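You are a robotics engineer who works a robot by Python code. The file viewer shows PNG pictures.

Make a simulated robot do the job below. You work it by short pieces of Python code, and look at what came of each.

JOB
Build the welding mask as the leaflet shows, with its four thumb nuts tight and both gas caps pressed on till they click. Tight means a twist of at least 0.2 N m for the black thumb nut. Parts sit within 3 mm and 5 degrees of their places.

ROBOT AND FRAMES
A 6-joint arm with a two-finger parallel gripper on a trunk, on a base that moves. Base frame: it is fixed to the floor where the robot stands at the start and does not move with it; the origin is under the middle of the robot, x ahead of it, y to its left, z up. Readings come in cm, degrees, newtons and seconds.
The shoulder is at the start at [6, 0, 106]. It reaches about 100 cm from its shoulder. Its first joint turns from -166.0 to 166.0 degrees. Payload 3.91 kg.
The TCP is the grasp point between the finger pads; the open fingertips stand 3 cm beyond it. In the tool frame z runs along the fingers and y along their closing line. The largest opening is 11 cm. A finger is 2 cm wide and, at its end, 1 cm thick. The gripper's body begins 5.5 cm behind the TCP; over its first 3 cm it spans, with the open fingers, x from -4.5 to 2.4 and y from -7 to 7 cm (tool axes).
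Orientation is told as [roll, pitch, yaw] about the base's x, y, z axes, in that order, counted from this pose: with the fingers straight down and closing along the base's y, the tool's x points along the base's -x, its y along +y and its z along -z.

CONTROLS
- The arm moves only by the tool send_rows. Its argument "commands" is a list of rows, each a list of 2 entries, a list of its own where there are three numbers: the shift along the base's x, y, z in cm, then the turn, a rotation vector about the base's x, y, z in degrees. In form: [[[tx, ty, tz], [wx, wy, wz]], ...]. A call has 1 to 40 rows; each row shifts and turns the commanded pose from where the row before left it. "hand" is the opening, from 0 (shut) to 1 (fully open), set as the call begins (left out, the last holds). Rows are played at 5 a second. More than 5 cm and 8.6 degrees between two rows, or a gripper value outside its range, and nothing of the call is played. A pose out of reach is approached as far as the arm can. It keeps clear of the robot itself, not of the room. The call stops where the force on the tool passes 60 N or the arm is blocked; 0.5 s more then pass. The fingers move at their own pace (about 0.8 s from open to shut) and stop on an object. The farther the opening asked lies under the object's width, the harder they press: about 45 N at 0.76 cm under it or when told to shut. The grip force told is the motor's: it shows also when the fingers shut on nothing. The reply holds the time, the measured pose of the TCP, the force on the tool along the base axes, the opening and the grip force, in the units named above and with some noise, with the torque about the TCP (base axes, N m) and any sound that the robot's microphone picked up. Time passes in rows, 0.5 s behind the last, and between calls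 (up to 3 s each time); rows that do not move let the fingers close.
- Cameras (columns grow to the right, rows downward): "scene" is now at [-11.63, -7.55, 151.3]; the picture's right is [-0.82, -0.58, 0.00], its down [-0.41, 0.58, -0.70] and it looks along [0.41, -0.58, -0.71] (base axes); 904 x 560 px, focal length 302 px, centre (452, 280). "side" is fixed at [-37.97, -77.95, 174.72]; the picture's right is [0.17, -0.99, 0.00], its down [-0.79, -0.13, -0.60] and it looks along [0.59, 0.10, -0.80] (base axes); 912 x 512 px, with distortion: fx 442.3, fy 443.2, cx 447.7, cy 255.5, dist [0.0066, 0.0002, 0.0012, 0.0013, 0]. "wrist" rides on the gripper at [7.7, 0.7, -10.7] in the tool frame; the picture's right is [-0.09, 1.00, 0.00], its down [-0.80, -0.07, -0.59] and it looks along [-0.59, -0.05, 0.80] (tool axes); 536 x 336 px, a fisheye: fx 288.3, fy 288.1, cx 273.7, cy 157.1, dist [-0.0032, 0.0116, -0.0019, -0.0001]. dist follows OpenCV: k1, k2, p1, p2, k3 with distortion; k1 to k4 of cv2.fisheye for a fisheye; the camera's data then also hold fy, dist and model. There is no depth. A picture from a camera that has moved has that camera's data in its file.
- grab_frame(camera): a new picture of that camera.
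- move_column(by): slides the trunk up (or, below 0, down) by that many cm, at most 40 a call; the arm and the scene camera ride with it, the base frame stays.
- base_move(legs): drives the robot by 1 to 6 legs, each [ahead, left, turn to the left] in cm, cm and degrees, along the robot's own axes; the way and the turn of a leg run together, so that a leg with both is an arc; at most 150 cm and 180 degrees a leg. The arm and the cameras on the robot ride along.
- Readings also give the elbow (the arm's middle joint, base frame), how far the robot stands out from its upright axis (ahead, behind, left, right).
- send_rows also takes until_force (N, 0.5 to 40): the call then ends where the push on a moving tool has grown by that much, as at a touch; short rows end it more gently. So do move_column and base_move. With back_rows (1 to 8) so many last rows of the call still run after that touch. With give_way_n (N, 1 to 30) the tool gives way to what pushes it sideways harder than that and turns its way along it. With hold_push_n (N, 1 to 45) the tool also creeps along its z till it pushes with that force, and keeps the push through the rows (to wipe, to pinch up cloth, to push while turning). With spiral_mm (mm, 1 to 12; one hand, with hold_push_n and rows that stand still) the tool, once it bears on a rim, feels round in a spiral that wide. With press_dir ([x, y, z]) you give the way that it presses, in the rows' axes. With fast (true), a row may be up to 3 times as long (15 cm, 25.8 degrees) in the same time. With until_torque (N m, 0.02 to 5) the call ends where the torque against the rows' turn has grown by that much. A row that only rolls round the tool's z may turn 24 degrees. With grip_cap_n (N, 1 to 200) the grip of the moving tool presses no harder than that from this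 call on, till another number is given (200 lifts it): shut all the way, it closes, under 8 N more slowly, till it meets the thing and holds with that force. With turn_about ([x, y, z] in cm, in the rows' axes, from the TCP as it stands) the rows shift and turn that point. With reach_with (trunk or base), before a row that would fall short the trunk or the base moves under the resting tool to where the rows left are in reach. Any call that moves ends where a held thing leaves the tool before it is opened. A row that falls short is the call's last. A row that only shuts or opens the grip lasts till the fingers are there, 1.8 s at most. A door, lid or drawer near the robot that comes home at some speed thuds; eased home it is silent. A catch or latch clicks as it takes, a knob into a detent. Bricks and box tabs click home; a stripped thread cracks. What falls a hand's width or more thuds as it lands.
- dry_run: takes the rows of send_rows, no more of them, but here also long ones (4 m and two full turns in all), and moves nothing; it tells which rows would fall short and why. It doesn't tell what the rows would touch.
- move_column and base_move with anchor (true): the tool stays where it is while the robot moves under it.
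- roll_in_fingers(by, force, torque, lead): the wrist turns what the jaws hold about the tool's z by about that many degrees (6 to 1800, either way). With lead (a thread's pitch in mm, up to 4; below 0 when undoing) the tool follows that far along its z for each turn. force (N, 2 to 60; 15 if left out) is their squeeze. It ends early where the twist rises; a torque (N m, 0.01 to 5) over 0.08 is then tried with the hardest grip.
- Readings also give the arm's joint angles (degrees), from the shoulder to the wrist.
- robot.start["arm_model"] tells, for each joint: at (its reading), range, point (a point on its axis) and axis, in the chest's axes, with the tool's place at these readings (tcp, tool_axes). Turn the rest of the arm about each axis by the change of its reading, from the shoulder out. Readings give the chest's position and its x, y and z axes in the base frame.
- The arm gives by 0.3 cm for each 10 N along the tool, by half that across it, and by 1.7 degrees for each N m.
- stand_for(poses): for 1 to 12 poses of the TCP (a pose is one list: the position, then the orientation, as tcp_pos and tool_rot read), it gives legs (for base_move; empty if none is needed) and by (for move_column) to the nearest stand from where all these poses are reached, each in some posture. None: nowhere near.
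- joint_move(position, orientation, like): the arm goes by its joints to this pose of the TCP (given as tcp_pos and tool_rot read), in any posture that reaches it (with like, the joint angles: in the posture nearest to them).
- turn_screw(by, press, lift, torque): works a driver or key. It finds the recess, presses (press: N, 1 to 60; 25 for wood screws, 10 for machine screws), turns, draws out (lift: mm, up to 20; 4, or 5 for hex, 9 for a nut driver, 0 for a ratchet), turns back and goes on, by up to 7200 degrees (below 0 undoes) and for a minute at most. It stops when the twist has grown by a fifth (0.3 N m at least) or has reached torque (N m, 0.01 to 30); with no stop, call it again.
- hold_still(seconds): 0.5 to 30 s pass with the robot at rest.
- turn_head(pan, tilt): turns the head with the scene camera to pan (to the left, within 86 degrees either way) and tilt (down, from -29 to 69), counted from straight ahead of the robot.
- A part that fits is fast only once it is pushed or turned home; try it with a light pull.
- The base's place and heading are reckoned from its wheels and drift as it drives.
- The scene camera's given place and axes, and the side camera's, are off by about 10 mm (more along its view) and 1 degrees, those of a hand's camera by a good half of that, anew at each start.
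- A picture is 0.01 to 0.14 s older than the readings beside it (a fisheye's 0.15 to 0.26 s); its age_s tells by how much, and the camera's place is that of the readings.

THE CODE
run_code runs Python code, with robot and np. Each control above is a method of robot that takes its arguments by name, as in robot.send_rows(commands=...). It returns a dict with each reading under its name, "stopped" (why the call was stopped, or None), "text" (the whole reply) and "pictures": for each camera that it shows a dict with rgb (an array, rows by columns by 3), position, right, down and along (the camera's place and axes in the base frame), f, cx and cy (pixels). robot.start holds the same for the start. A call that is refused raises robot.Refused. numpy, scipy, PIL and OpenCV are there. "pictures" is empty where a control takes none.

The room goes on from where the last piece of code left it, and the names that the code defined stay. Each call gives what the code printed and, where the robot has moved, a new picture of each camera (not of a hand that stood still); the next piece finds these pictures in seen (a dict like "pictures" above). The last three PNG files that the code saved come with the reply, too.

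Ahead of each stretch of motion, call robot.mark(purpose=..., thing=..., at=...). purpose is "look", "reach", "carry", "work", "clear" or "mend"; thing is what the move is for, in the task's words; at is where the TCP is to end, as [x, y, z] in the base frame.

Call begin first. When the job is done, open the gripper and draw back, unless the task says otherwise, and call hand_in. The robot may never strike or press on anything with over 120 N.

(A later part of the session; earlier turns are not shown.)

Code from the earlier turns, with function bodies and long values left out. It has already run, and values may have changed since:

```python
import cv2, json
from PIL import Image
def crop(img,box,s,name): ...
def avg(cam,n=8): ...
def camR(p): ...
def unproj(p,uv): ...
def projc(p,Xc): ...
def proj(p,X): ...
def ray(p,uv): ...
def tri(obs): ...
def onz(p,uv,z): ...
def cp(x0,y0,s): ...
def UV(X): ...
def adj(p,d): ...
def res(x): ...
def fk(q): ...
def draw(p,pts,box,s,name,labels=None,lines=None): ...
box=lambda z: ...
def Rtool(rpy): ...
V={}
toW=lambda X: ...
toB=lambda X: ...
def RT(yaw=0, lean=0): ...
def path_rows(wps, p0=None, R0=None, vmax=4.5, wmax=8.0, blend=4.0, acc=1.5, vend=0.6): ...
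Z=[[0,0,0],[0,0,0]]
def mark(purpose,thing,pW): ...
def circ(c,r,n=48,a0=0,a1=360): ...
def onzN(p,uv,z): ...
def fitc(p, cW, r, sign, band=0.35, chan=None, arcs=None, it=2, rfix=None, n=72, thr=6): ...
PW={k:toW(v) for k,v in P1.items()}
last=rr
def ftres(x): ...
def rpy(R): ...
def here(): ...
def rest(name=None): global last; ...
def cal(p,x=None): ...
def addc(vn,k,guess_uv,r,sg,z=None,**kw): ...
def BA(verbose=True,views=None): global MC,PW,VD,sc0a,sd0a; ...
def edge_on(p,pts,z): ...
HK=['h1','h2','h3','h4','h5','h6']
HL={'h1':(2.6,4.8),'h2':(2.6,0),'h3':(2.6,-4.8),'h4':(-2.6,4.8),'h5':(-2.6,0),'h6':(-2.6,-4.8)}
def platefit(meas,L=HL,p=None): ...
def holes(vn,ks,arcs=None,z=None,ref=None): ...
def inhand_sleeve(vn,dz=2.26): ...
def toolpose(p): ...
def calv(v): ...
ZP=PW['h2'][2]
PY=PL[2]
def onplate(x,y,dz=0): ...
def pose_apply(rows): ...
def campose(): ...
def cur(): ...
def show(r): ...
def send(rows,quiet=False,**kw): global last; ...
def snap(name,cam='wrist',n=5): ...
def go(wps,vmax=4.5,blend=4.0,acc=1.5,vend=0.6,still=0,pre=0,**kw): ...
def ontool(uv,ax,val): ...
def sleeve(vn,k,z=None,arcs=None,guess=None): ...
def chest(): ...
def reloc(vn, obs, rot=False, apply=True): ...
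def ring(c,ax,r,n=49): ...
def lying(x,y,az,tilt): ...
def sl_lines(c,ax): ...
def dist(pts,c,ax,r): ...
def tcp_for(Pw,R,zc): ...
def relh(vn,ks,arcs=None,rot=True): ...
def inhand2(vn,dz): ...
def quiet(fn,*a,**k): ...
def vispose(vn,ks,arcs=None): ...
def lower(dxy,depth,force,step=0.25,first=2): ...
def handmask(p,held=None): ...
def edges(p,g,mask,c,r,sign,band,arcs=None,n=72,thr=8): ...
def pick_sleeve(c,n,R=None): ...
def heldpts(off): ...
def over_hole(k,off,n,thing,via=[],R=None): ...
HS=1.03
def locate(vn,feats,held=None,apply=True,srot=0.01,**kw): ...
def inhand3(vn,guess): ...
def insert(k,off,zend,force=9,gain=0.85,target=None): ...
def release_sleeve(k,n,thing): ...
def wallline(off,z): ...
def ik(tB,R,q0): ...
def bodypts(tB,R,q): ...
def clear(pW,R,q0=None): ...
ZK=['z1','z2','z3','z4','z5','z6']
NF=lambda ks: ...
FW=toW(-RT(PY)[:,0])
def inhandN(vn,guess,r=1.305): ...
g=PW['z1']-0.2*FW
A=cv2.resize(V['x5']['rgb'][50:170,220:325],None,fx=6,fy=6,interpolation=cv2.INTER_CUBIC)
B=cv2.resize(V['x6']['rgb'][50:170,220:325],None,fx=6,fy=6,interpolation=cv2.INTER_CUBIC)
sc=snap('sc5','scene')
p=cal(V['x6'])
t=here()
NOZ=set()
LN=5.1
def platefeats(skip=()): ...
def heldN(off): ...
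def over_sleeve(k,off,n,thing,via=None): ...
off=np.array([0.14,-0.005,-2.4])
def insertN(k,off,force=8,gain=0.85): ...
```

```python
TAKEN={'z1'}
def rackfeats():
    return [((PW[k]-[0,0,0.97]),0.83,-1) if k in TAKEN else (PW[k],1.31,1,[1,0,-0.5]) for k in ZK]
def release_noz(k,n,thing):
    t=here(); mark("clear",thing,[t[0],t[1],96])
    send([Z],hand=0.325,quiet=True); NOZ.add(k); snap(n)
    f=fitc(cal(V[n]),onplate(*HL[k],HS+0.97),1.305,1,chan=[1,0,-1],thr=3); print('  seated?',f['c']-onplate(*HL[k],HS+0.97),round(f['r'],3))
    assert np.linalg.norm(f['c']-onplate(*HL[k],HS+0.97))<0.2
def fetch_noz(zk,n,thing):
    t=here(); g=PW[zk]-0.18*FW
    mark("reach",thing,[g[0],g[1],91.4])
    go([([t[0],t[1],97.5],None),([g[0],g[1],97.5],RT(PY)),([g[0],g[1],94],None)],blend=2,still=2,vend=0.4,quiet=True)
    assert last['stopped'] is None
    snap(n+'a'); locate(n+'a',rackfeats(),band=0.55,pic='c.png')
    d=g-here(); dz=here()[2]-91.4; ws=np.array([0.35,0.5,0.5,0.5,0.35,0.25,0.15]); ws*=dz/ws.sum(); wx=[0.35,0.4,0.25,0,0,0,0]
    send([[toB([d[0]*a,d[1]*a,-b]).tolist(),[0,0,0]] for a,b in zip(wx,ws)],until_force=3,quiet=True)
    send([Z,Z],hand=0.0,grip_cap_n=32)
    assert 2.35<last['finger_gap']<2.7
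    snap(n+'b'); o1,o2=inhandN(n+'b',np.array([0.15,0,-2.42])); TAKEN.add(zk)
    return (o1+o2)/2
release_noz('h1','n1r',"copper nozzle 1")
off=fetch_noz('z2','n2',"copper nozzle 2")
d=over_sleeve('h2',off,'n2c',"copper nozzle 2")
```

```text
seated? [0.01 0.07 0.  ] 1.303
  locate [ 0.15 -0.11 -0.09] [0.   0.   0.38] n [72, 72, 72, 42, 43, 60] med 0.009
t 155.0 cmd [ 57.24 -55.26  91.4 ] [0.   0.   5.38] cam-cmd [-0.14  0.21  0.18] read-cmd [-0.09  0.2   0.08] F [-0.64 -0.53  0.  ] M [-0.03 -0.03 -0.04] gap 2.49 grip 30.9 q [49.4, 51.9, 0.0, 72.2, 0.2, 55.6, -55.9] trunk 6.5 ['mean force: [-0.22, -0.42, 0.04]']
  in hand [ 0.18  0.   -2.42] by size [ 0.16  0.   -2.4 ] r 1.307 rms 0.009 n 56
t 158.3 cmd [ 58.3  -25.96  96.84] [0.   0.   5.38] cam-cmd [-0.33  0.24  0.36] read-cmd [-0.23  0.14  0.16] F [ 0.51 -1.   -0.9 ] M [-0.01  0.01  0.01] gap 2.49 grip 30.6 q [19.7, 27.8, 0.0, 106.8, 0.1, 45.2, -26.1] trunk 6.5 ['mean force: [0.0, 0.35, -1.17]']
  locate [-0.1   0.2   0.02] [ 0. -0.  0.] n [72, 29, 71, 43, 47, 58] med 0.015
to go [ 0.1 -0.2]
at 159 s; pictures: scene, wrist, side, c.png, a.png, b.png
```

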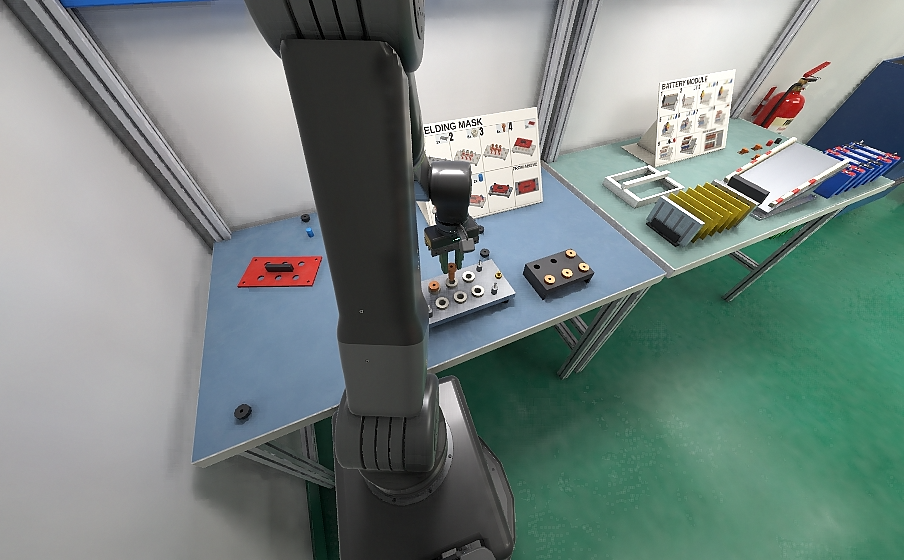

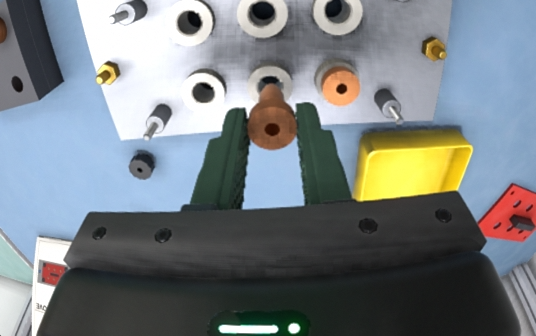

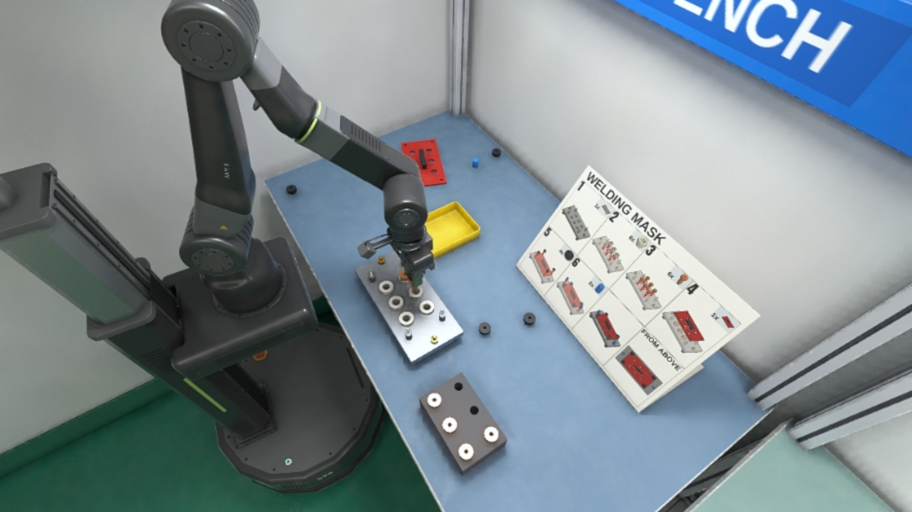

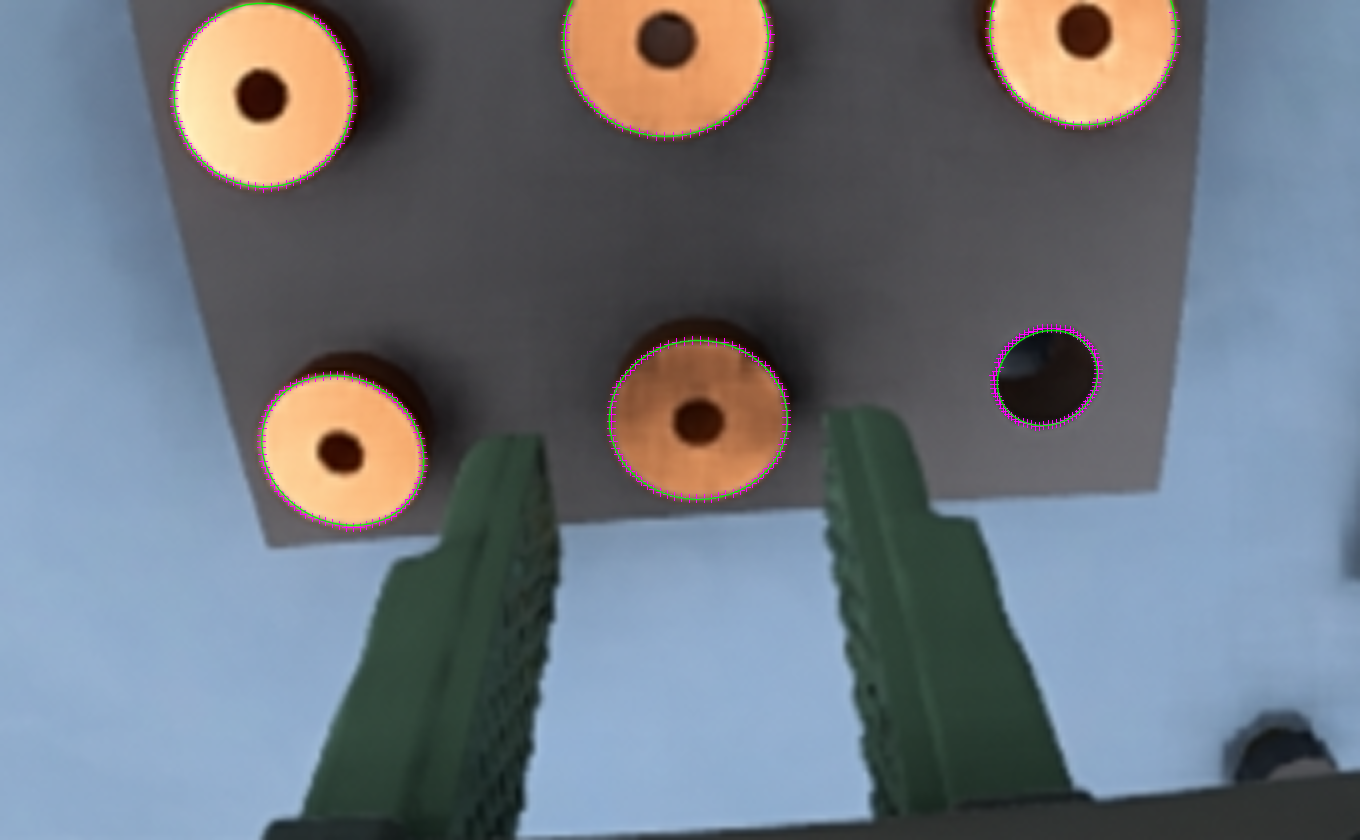

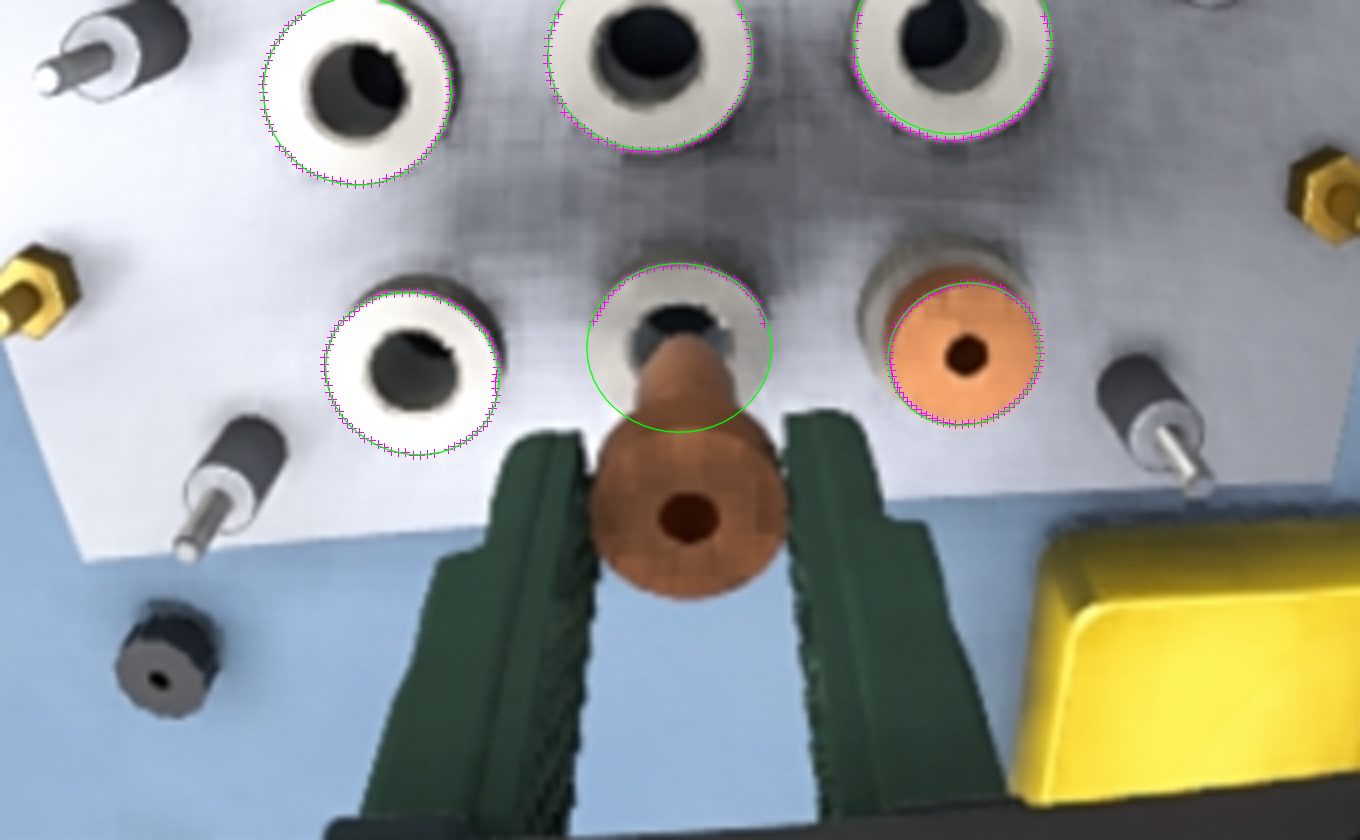

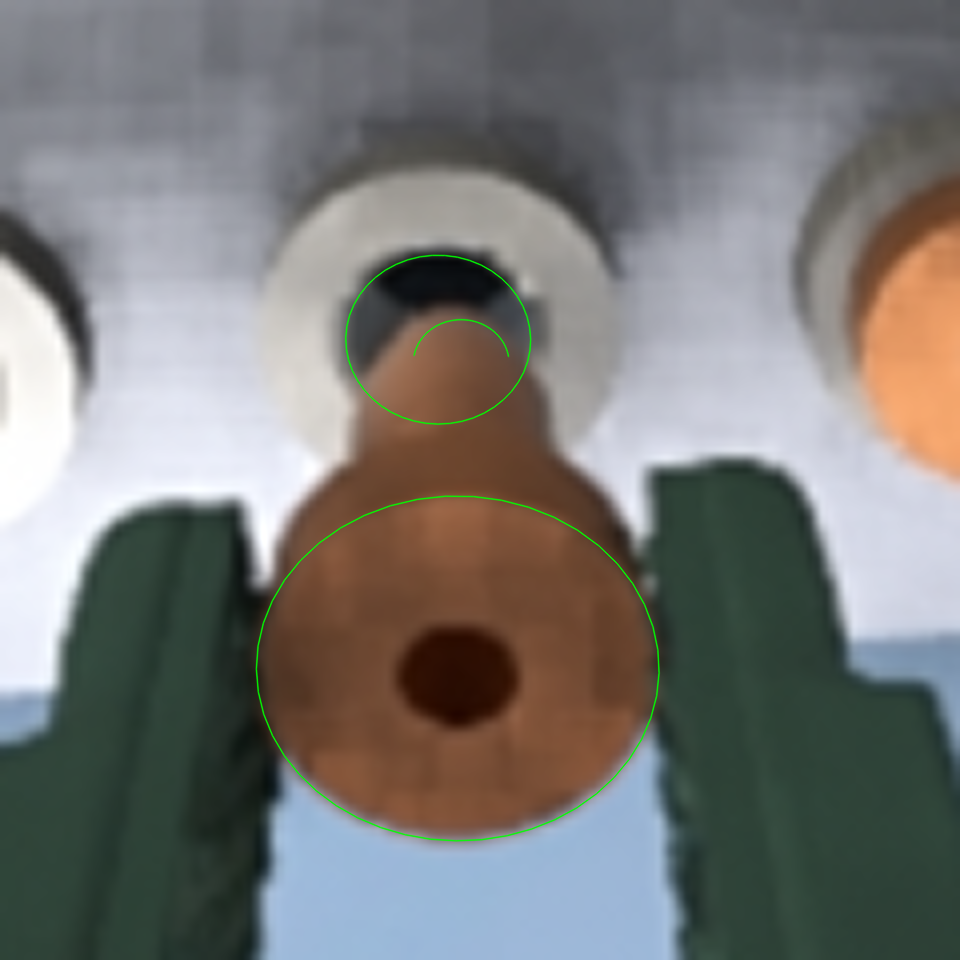

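```python
insertN('h2',off,gain=0.75)
assert last['stopped'] is None or here()[2]<92.25
release_noz('h2','n2r',"copper nozzle 2")
off=fetch_noz('z3','n3',"copper nozzle 3")
d=over_sleeve('h3',off,'n3c',"copper nozzle 3")
import os; os.remove('c.png'); os.remove('a.png')
```

```text
corr [ 0.1 -0.2] down 4.81
t 161.8 cmd [ 58.28 -25.91  92.05] [0.   0.   5.38] cam-cmd [-0.21  0.14  0.26] read-cmd [-0.18  0.02  0.14] F [ 0.08 -0.06 -0.3 ] M [-0.03 -0.    0.  ] gap 2.49 grip 30.3 q [19.9, 34.1, 0.0, 108.5, 0.1, 37.0, -26.3] trunk 6.5 []
  seated? [-0.03  0.03  0.  ] 1.298
  locate [ 0.2  -0.25  0.08] [ 0.   -0.    0.43] n [72, 71, 72, 50, 42, 43] med 0.012
t 169.0 cmd [ 57.75 -60.73  91.4 ] [0.   0.   5.38] cam-cmd [-0.46  0.24  0.25] read-cmd [-0.23  0.19  0.12] F [-0.56 -1.94  0.1 ] M [-0.    0.03  0.04] gap 2.5 grip 30.0 q [52.2, 56.8, 0.0, 61.8, -0.4, 61.1, -58.5] trunk 6.5 ['mean force: [-0.47, -0.12, 0.24]']
  in hand [ 0.32  0.01 -2.42] by size [ 0.34  0.01 -2.45] r 1.302 rms 0.005 n 56
t 172.5 cmd [ 58.6  -30.75  96.87] [0.   0.   5.38] cam-cmd [-0.43  0.29  0.17] read-cmd [-0.4   0.11  0.08] F [-0.06 -0.08 -0.4 ] M [-0.02 -0.01  0.01] gap 2.5 grip 29.9 q [26.1, 30.4, 0.0, 102.4, 0.0, 47.0, -32.5] trunk 6.5 ['mean force: [0.03, -0.33, -0.72]']
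  locate [-0.42  0.17 -0.04] [-0.  0. -0.] n [69, 72, 29, 53, 51, 55] med 0.021
to go [ 0.42 -0.17]
at 173 s; pictures: scene, wrist, side, b.png
```

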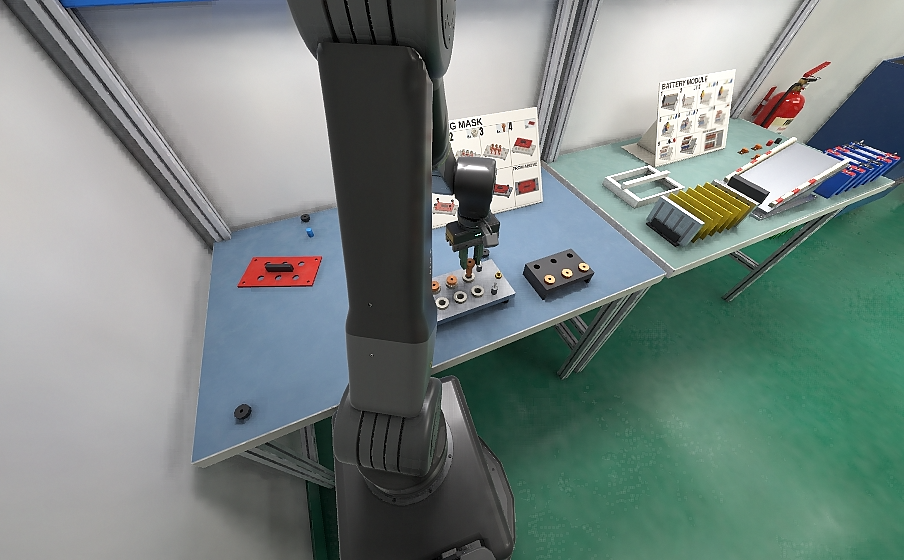

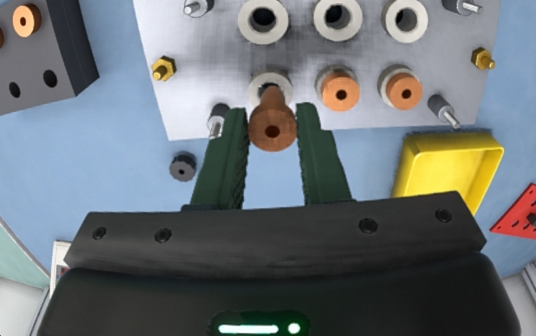

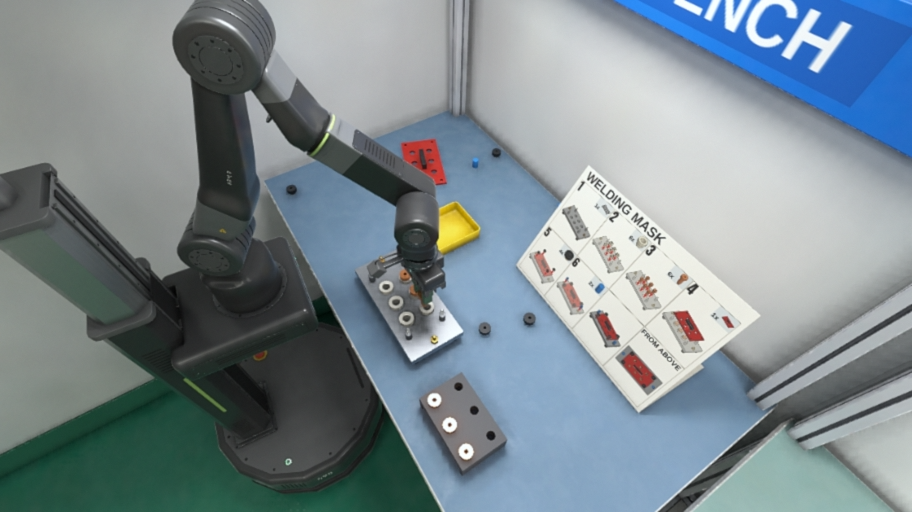

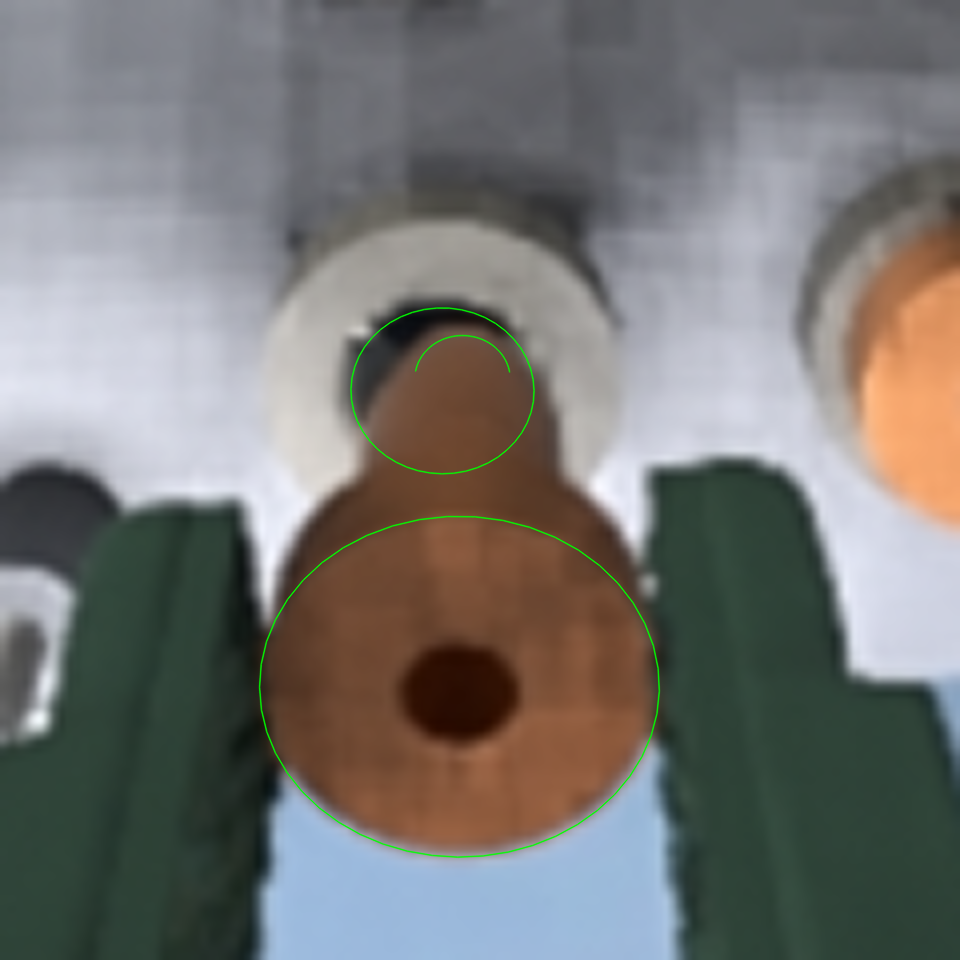

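```python
insertN('h3',off,gain=0.85)
assert last['stopped'] is None or here()[2]<92.25
release_noz('h3','n3r',"copper nozzle 3")
for k in ZK: PW[k]=PW[k]+[-0.12,0.14,0]
off=fetch_noz('z4','n4',"copper nozzle 4")
d=over_sleeve('h4',off,'n4c',"copper nozzle 4")
os.remove('c.png')
```

```text
corr [ 0.42 -0.17] down 4.79
t 175.9 cmd [ 58.53 -30.72  92.05] [0.   0.   5.38] cam-cmd [ 0.01 -0.06  0.3 ] read-cmd [ 0.19 -0.14  0.33] F [-0.48  0.36 -0.3 ] M [-0.02  0.05  0.  ] gap 2.5 grip 30.7 q [26.0, 36.5, 0.0, 103.3, 0.0, 40.1, -32.4] trunk 6.5 []
  seated? [-0.15  0.02  0.  ] 1.302
  locate [ 0.04 -0.11  0.16] [ 0.   -0.    0.44] n [68, 0, 72, 72, 72, 72] med 0.011
t 182.8 cmd [ 51.03 -50.16  91.4 ] [0.   0.   5.38] cam-cmd [-0.08 -0.11  0.02] read-cmd [ 0.06 -0.08  0.  ] F [-0.54  0.28  0.2 ] M [-0.01 -0.05  0.  ] gap 2.5 grip 26.7 q [51.1, 45.3, 0.0, 86.6, 0.0, 48.1, -57.4] trunk 6.5 ['mean force: [-0.1, -0.24, 0.14]']
  in hand [ 0.24 -0.   -2.42] by size [ 0.19 -0.   -2.34] r 1.313 rms 0.005 n 56
t 186.1 cmd [ 52.63 -21.67  96.82] [0.   0.   5.38] cam-cmd [-0.03  0.19  0.22] read-cmd [0.27 0.2  0.19] F [-0.47 -1.14 -1.4 ] M [ 0.01 -0.03  0.  ] gap 2.5 grip 27.2 q [15.8, 21.4, 0.0, 117.4, 0.1, 41.3, -22.2] trunk 6.5 ['mean force: [-0.27, -0.14, -0.73]']
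  locate [ 0.18  0.22 -0.03] [ 0. -0. -0.] n [42, 14, 61, 27, 30, 72] med 0.023
to go [-0.18 -0.22]
at 187 s; pictures: scene, wrist, side, a.png, b.png
```

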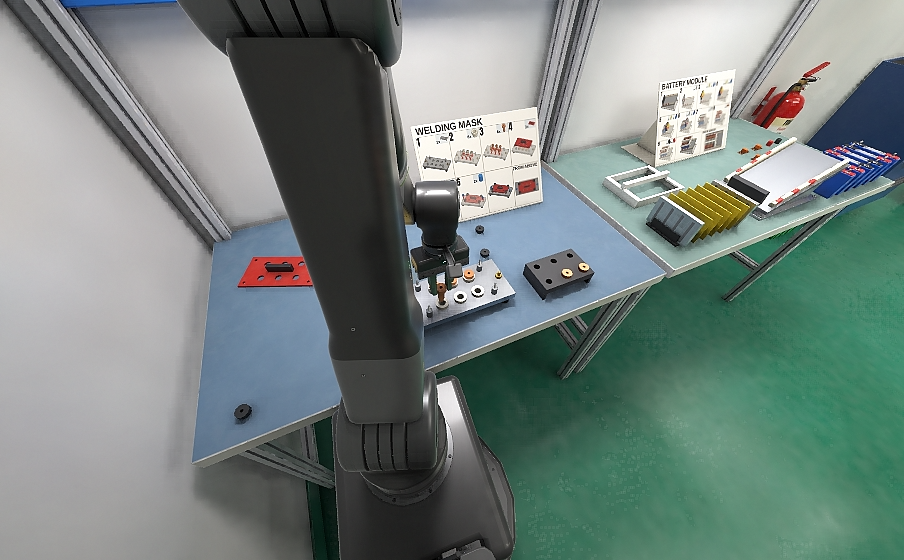

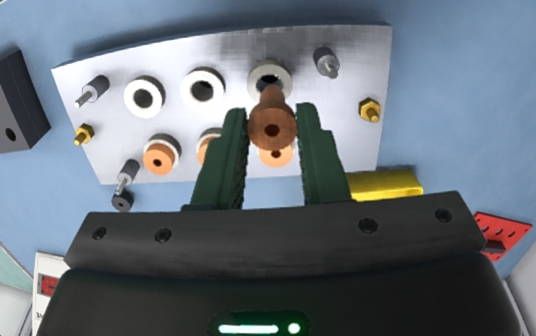

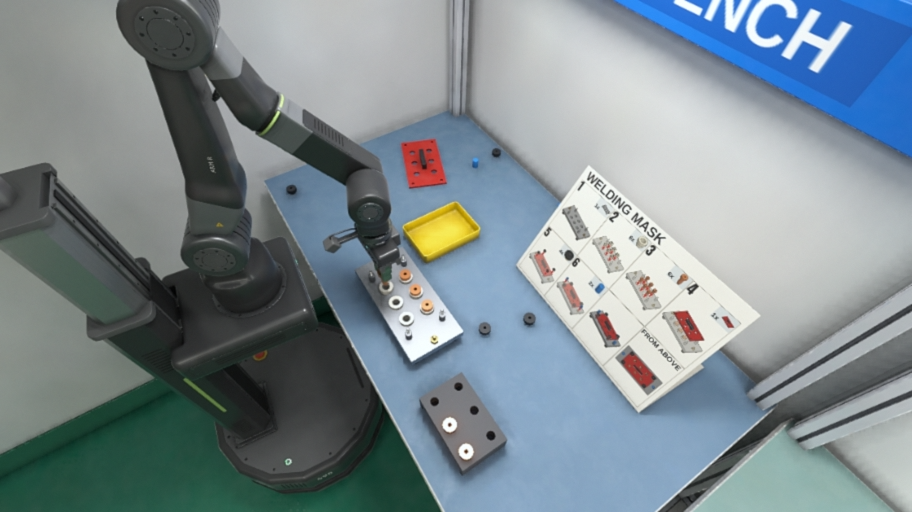

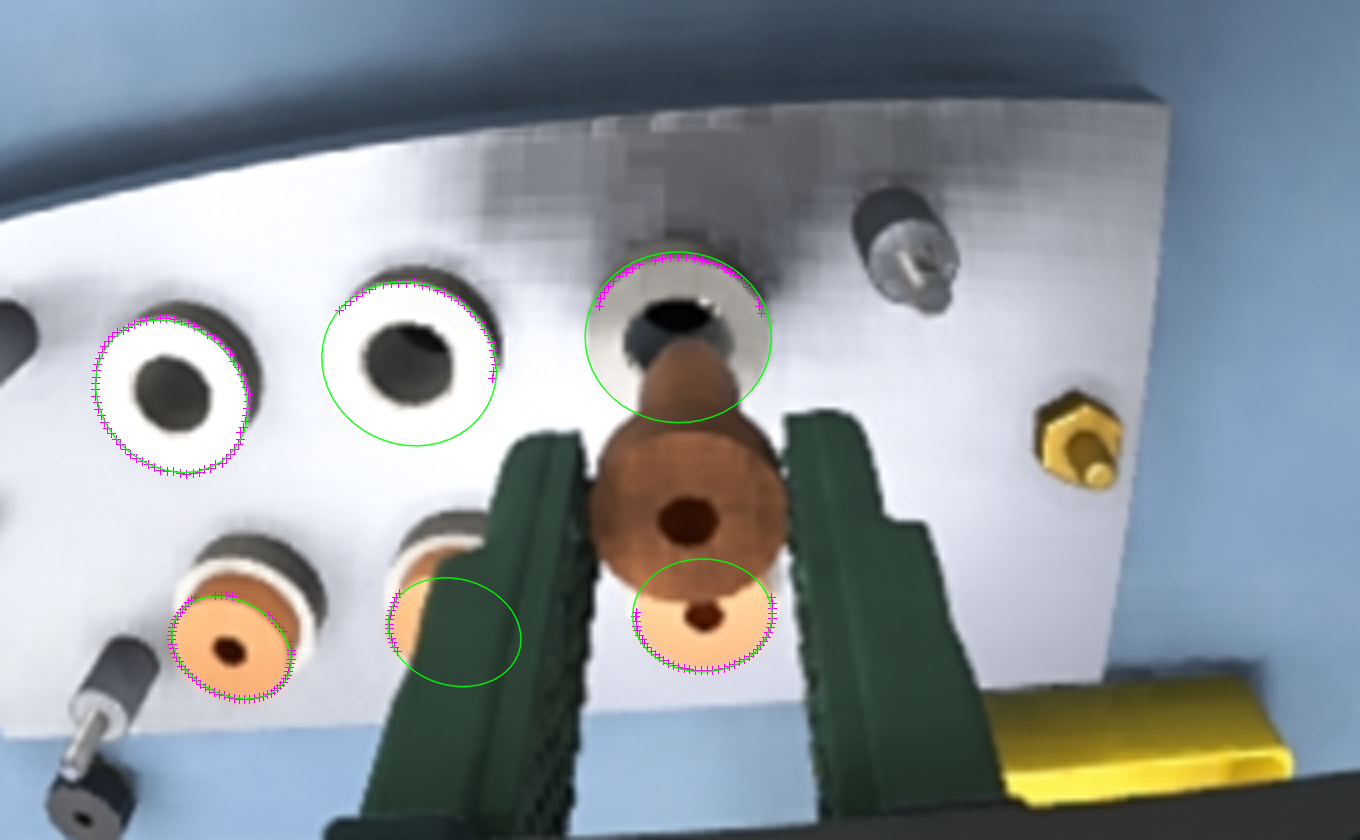

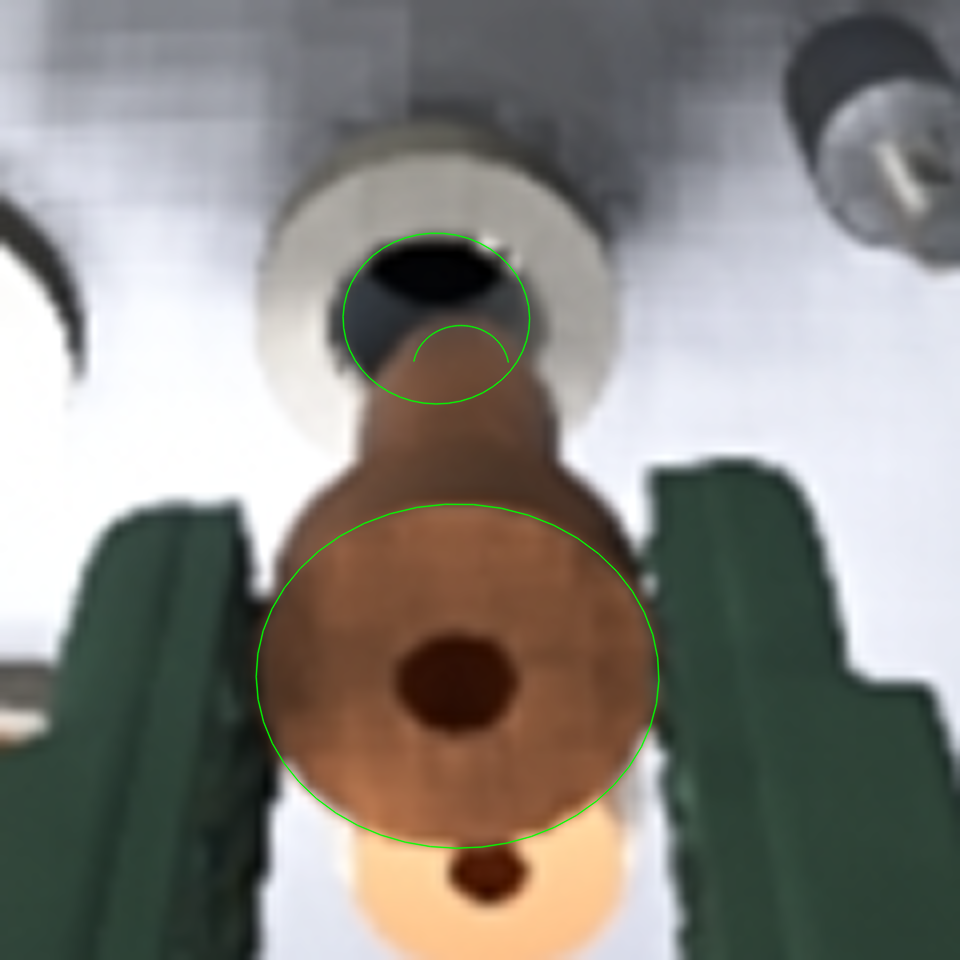

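```python
insertN('h4',off-[0.07,0,0],gain=0.8)
assert last['stopped'] is None or here()[2]<92.25
release_noz('h4','n4r',"copper nozzle 4")
off=fetch_noz('z5','n5',"copper nozzle 5")
d=over_sleeve('h5',off,'n5c',"copper nozzle 5")
os.remove('c.png'); os.remove('a.png')
```

```text
corr [-0.11 -0.22] down 4.73
t 189.5 cmd [ 52.72 -21.62  92.05] [0.   0.   5.38] cam-cmd [-0.13 -0.    0.16] read-cmd [-0.1  -0.12  0.12] F [ 1.68  0.25 -0.2 ] M [ 0.01 -0.09 -0.03] gap 2.5 grip 27.1 q [16.4, 29.1, 0.0, 119.6, 0.3, 31.4, -23.0] trunk 6.5 []
  seated? [0.07 0.09 0.  ] 1.296
  locate [-0.02 -0.09 -0.21] [ 0.   -0.    0.39] n [23, 63, 0, 72, 72, 72] med 0.012
t 196.4 cmd [ 51.54 -55.65  91.4 ] [0.   0.   5.38] cam-cmd [-0.32  0.06  0.48] read-cmd [-0.08 -0.05  0.26] F [ 0.69 -1.25  1.4 ] M [-0.01 -0.03  0.  ] gap 2.49 grip 30.0 q [54.3, 49.4, 0.0, 77.2, -0.2, 53.2, -60.6] trunk 6.5 ['mean force: [-0.12, -0.26, 1.08]']
  in hand [ 0.24  0.01 -2.42] by size [ 0.33  0.01 -2.57] r 1.290 rms 0.006 n 56
t 199.7 cmd [ 53.   -26.46  96.93] [0.   0.   5.38] cam-cmd [0.07 0.2  0.24] read-cmd [0.32 0.13 0.14] F [-0.02  0.14 -0.6 ] M [0.05 0.01 0.01] gap 2.49 grip 30.3 q [23.4, 24.0, 0.0, 112.8, -0.2, 43.2, -29.7] trunk 6.5 ['mean force: [0.14, -0.18, -1.3]']
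  locate [0.24 0.14 0.15] [ 0. -0. -0.] n [36, 38, 16, 72, 28, 35] med 0.014
to go [-0.24 -0.14]
at 200 s; pictures: scene, wrist, side, b.png
```

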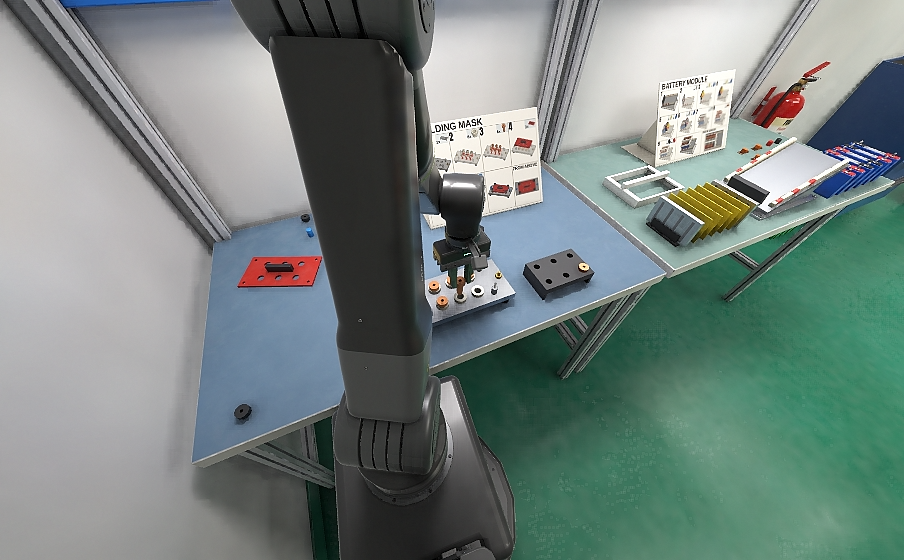

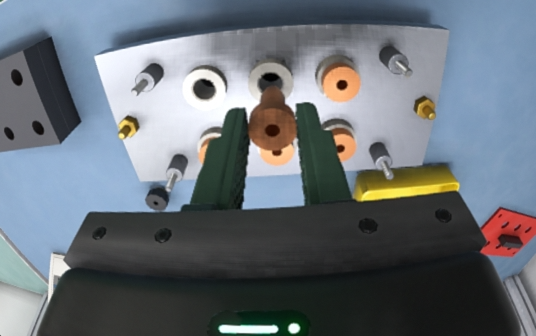

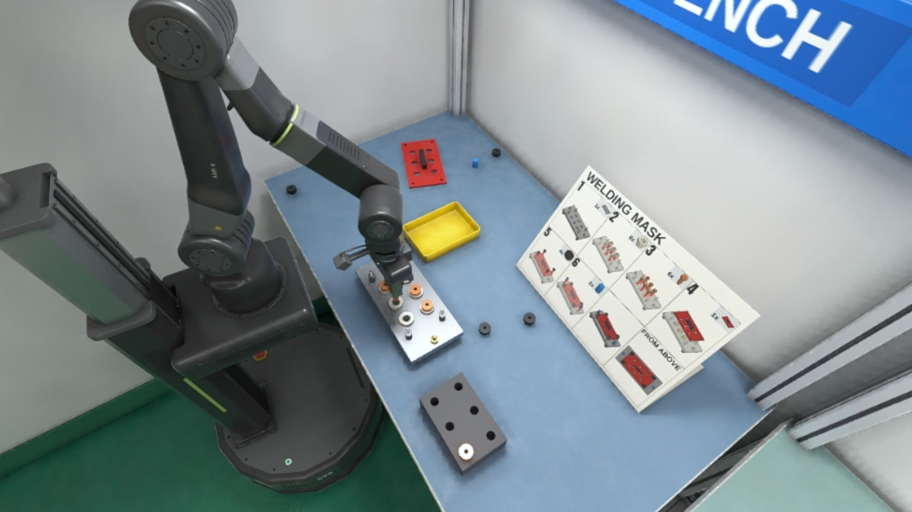

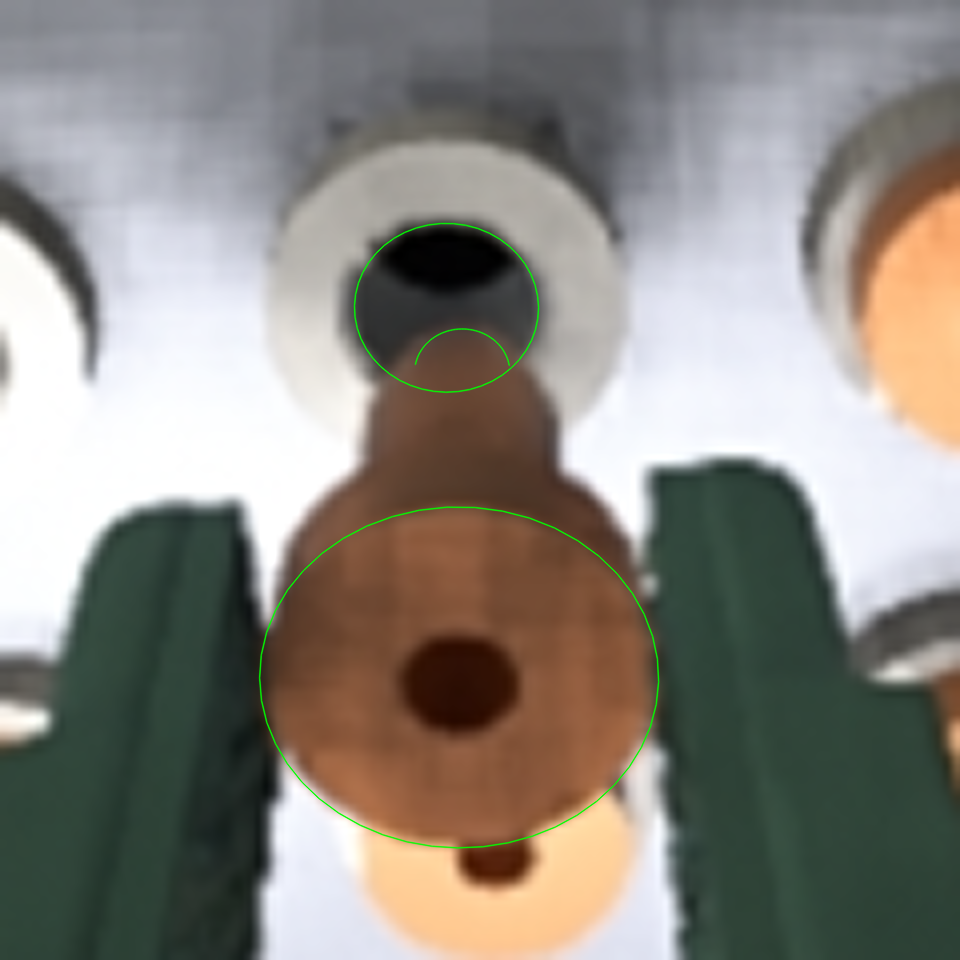

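```python
insertN('h5',off,gain=0.8)
assert last['stopped'] is None or here()[2]<92.25
release_noz('h5','n5r',"copper nozzle 5")
off=fetch_noz('z6','n6',"copper nozzle 6")
d=over_sleeve('h6',off,'n6c',"copper nozzle 6")
os.remove('c.png'); os.remove('a.png')
```

```text
corr [-0.24 -0.14] down 5.03
t 203.1 cmd [ 53.05 -26.43  92.05] [0.   0.   5.38] cam-cmd [-0.24 -0.05  0.21] read-cmd [-0.25 -0.13  0.2 ] F [0.95 1.79 3.8 ] M [-0.   -0.02 -0.01] gap 2.49 grip 25.9 q [24.2, 30.9, 0.0, 115.0, 0.2, 34.0, -30.8] trunk 6.5 []
  seated? [0.1  0.15 0.  ] 1.279
  locate [-0.28 -0.15 -0.07] [ 0.   -0.    0.45] n [72, 16, 71, 72, 72, 72] med 0.015
t 210.8 cmd [ 52.06 -61.12  91.4 ] [0.   0.   5.38] cam-cmd [-0.11  0.18  0.23] read-cmd [ 0.1  -0.02  0.09] F [ 0.61  0.67 -0.6 ] M [-0.05  0.02 -0.02] gap 2.49 grip 25.5 q [56.7, 54.7, 0.0, 66.4, 0.0, 58.8, -63.1] trunk 6.5 ['mean force: [0.03, -0.19, -0.11]']
  in hand [ 0.1  -0.02 -2.42] by size [ 0.06 -0.02 -2.36] r 1.311 rms 0.006 n 56
t 214.3 cmd [ 53.67 -31.21  96.83] [0.   0.   5.38] cam-cmd [-0.09 -0.11  0.27] read-cmd [-0.    0.12  0.36] F [-0.42 -0.56 -1.2 ] M [0.01 0.   0.  ] gap 2.49 grip 25.2 q [30.2, 27.2, 0.0, 107.5, 0.0, 45.1, -36.6] trunk 6.5 ['mean force: [0.03, -0.12, -0.59]']
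  locate [0.   0.03 0.11] [-0.    0.   -0.14] n [68, 36, 44, 72, 72, 28] med 0.014
to go [-0.   -0.03]
at 215 s; pictures: scene, wrist, side, b.png
```

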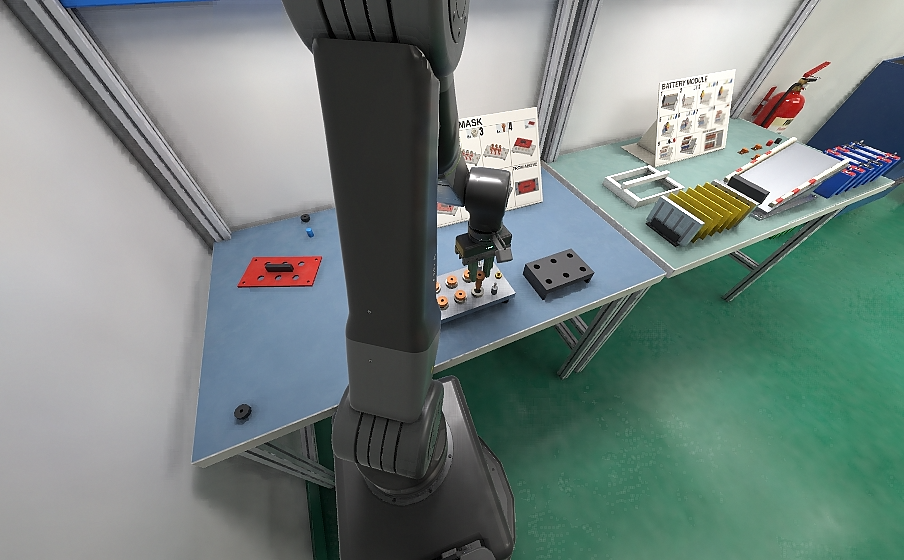

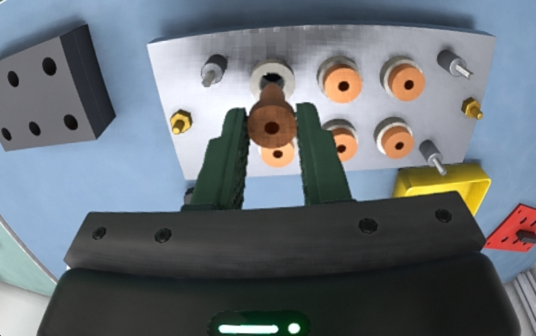

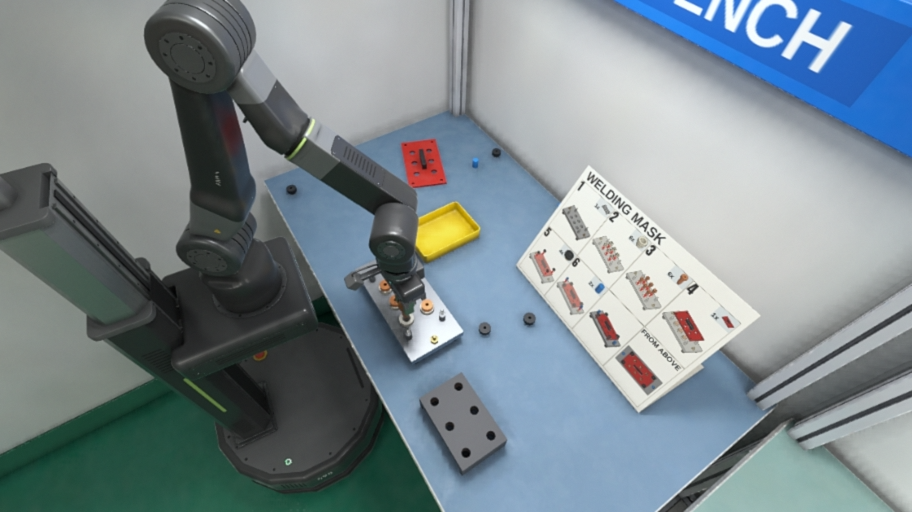

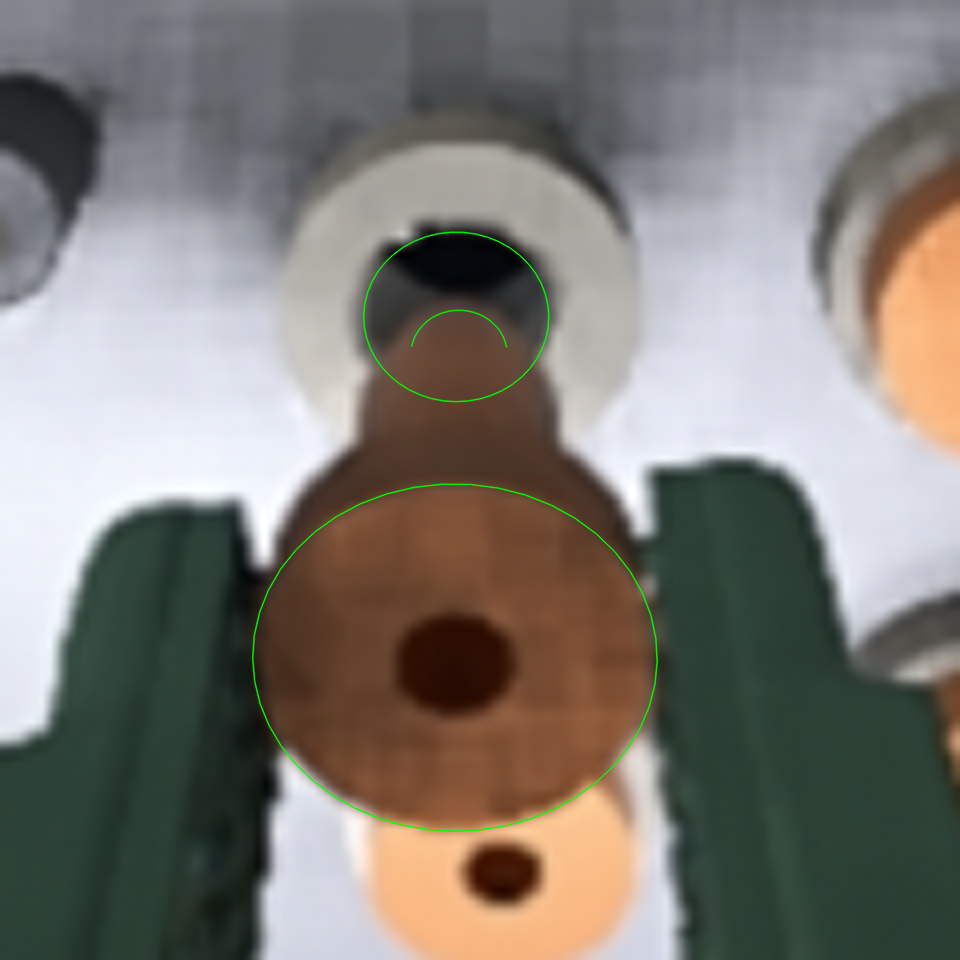

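```python
insertN('h6',off,gain=0.8)
assert last['stopped'] is None or here()[2]<92.25
release_noz('h6','n6r',"copper nozzle 6")
locate('n6r',platefeats(),pic='b.png')
t=here(); rc=np.mean([PW[k] for k in ['r1','r2','r3','r4']],0); dv=PW['r1']+PW['r4']-PW['r2']-PW['r3']; ry=np.degrees(np.arctan2(dv[1],dv[0]))-90; print(rc,ry)
mark("reach","red plate",[rc[0]-0.2,rc[1],87.9])
rows=path_rows([([t[0],t[1],98],None),([rc[0]-2,rc[1]-3,98],RT(ry)),([rc[0]-0.2,rc[1],93.5],None)],*cur(),blend=2.5)
send(rows[:4],quiet=True) if False else None
send(rows+[Z,Z],hand=0.325)
r1=rest('r1'); crop(r1['rgb'],(100,0,440,210),4,'a.png')
```

```text
corr [-0.   -0.03] down 4.88
t 217.7 cmd [ 53.67 -31.2   92.05] [0.   0.   5.38] cam-cmd [-0.15  0.04  0.17] read-cmd [0.   0.02 0.15] F [ 0.27  1.04 -0.5 ] M [0.01 0.   0.01] gap 2.49 grip 25.5 q [30.1, 33.8, 0.0, 109.5, 0.0, 36.6, -36.5] trunk 6.5 []
  seated? [-0.1   0.03  0.  ] 1.306
  locate [ 0.09 -0.02  0.01] [ 0.  0. -0.] n [36, 16, 40, 70, 60, 60] med 0.020
[80.23 17.59 84.21] -16.278556564349202
t 223.1 cmd [80.03 17.59 93.5 ] [  0.     0.   -16.28] cam-cmd [-0.22 -0.26  0.45] read-cmd [-0.07 -0.07  0.31] F [-0.56 -0.08  0.5 ] M [-0.02  0.   -0.01] gap 3.61 grip 0.0 q [-30.2, 51.8, 0.0, 67.7, -0.1, 60.4, 45.5] trunk 6.5 ['mean force: [0.0, -0.22, -0.04]']
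at 224 s; pictures: scene, wrist, side, b.png, a.png
```

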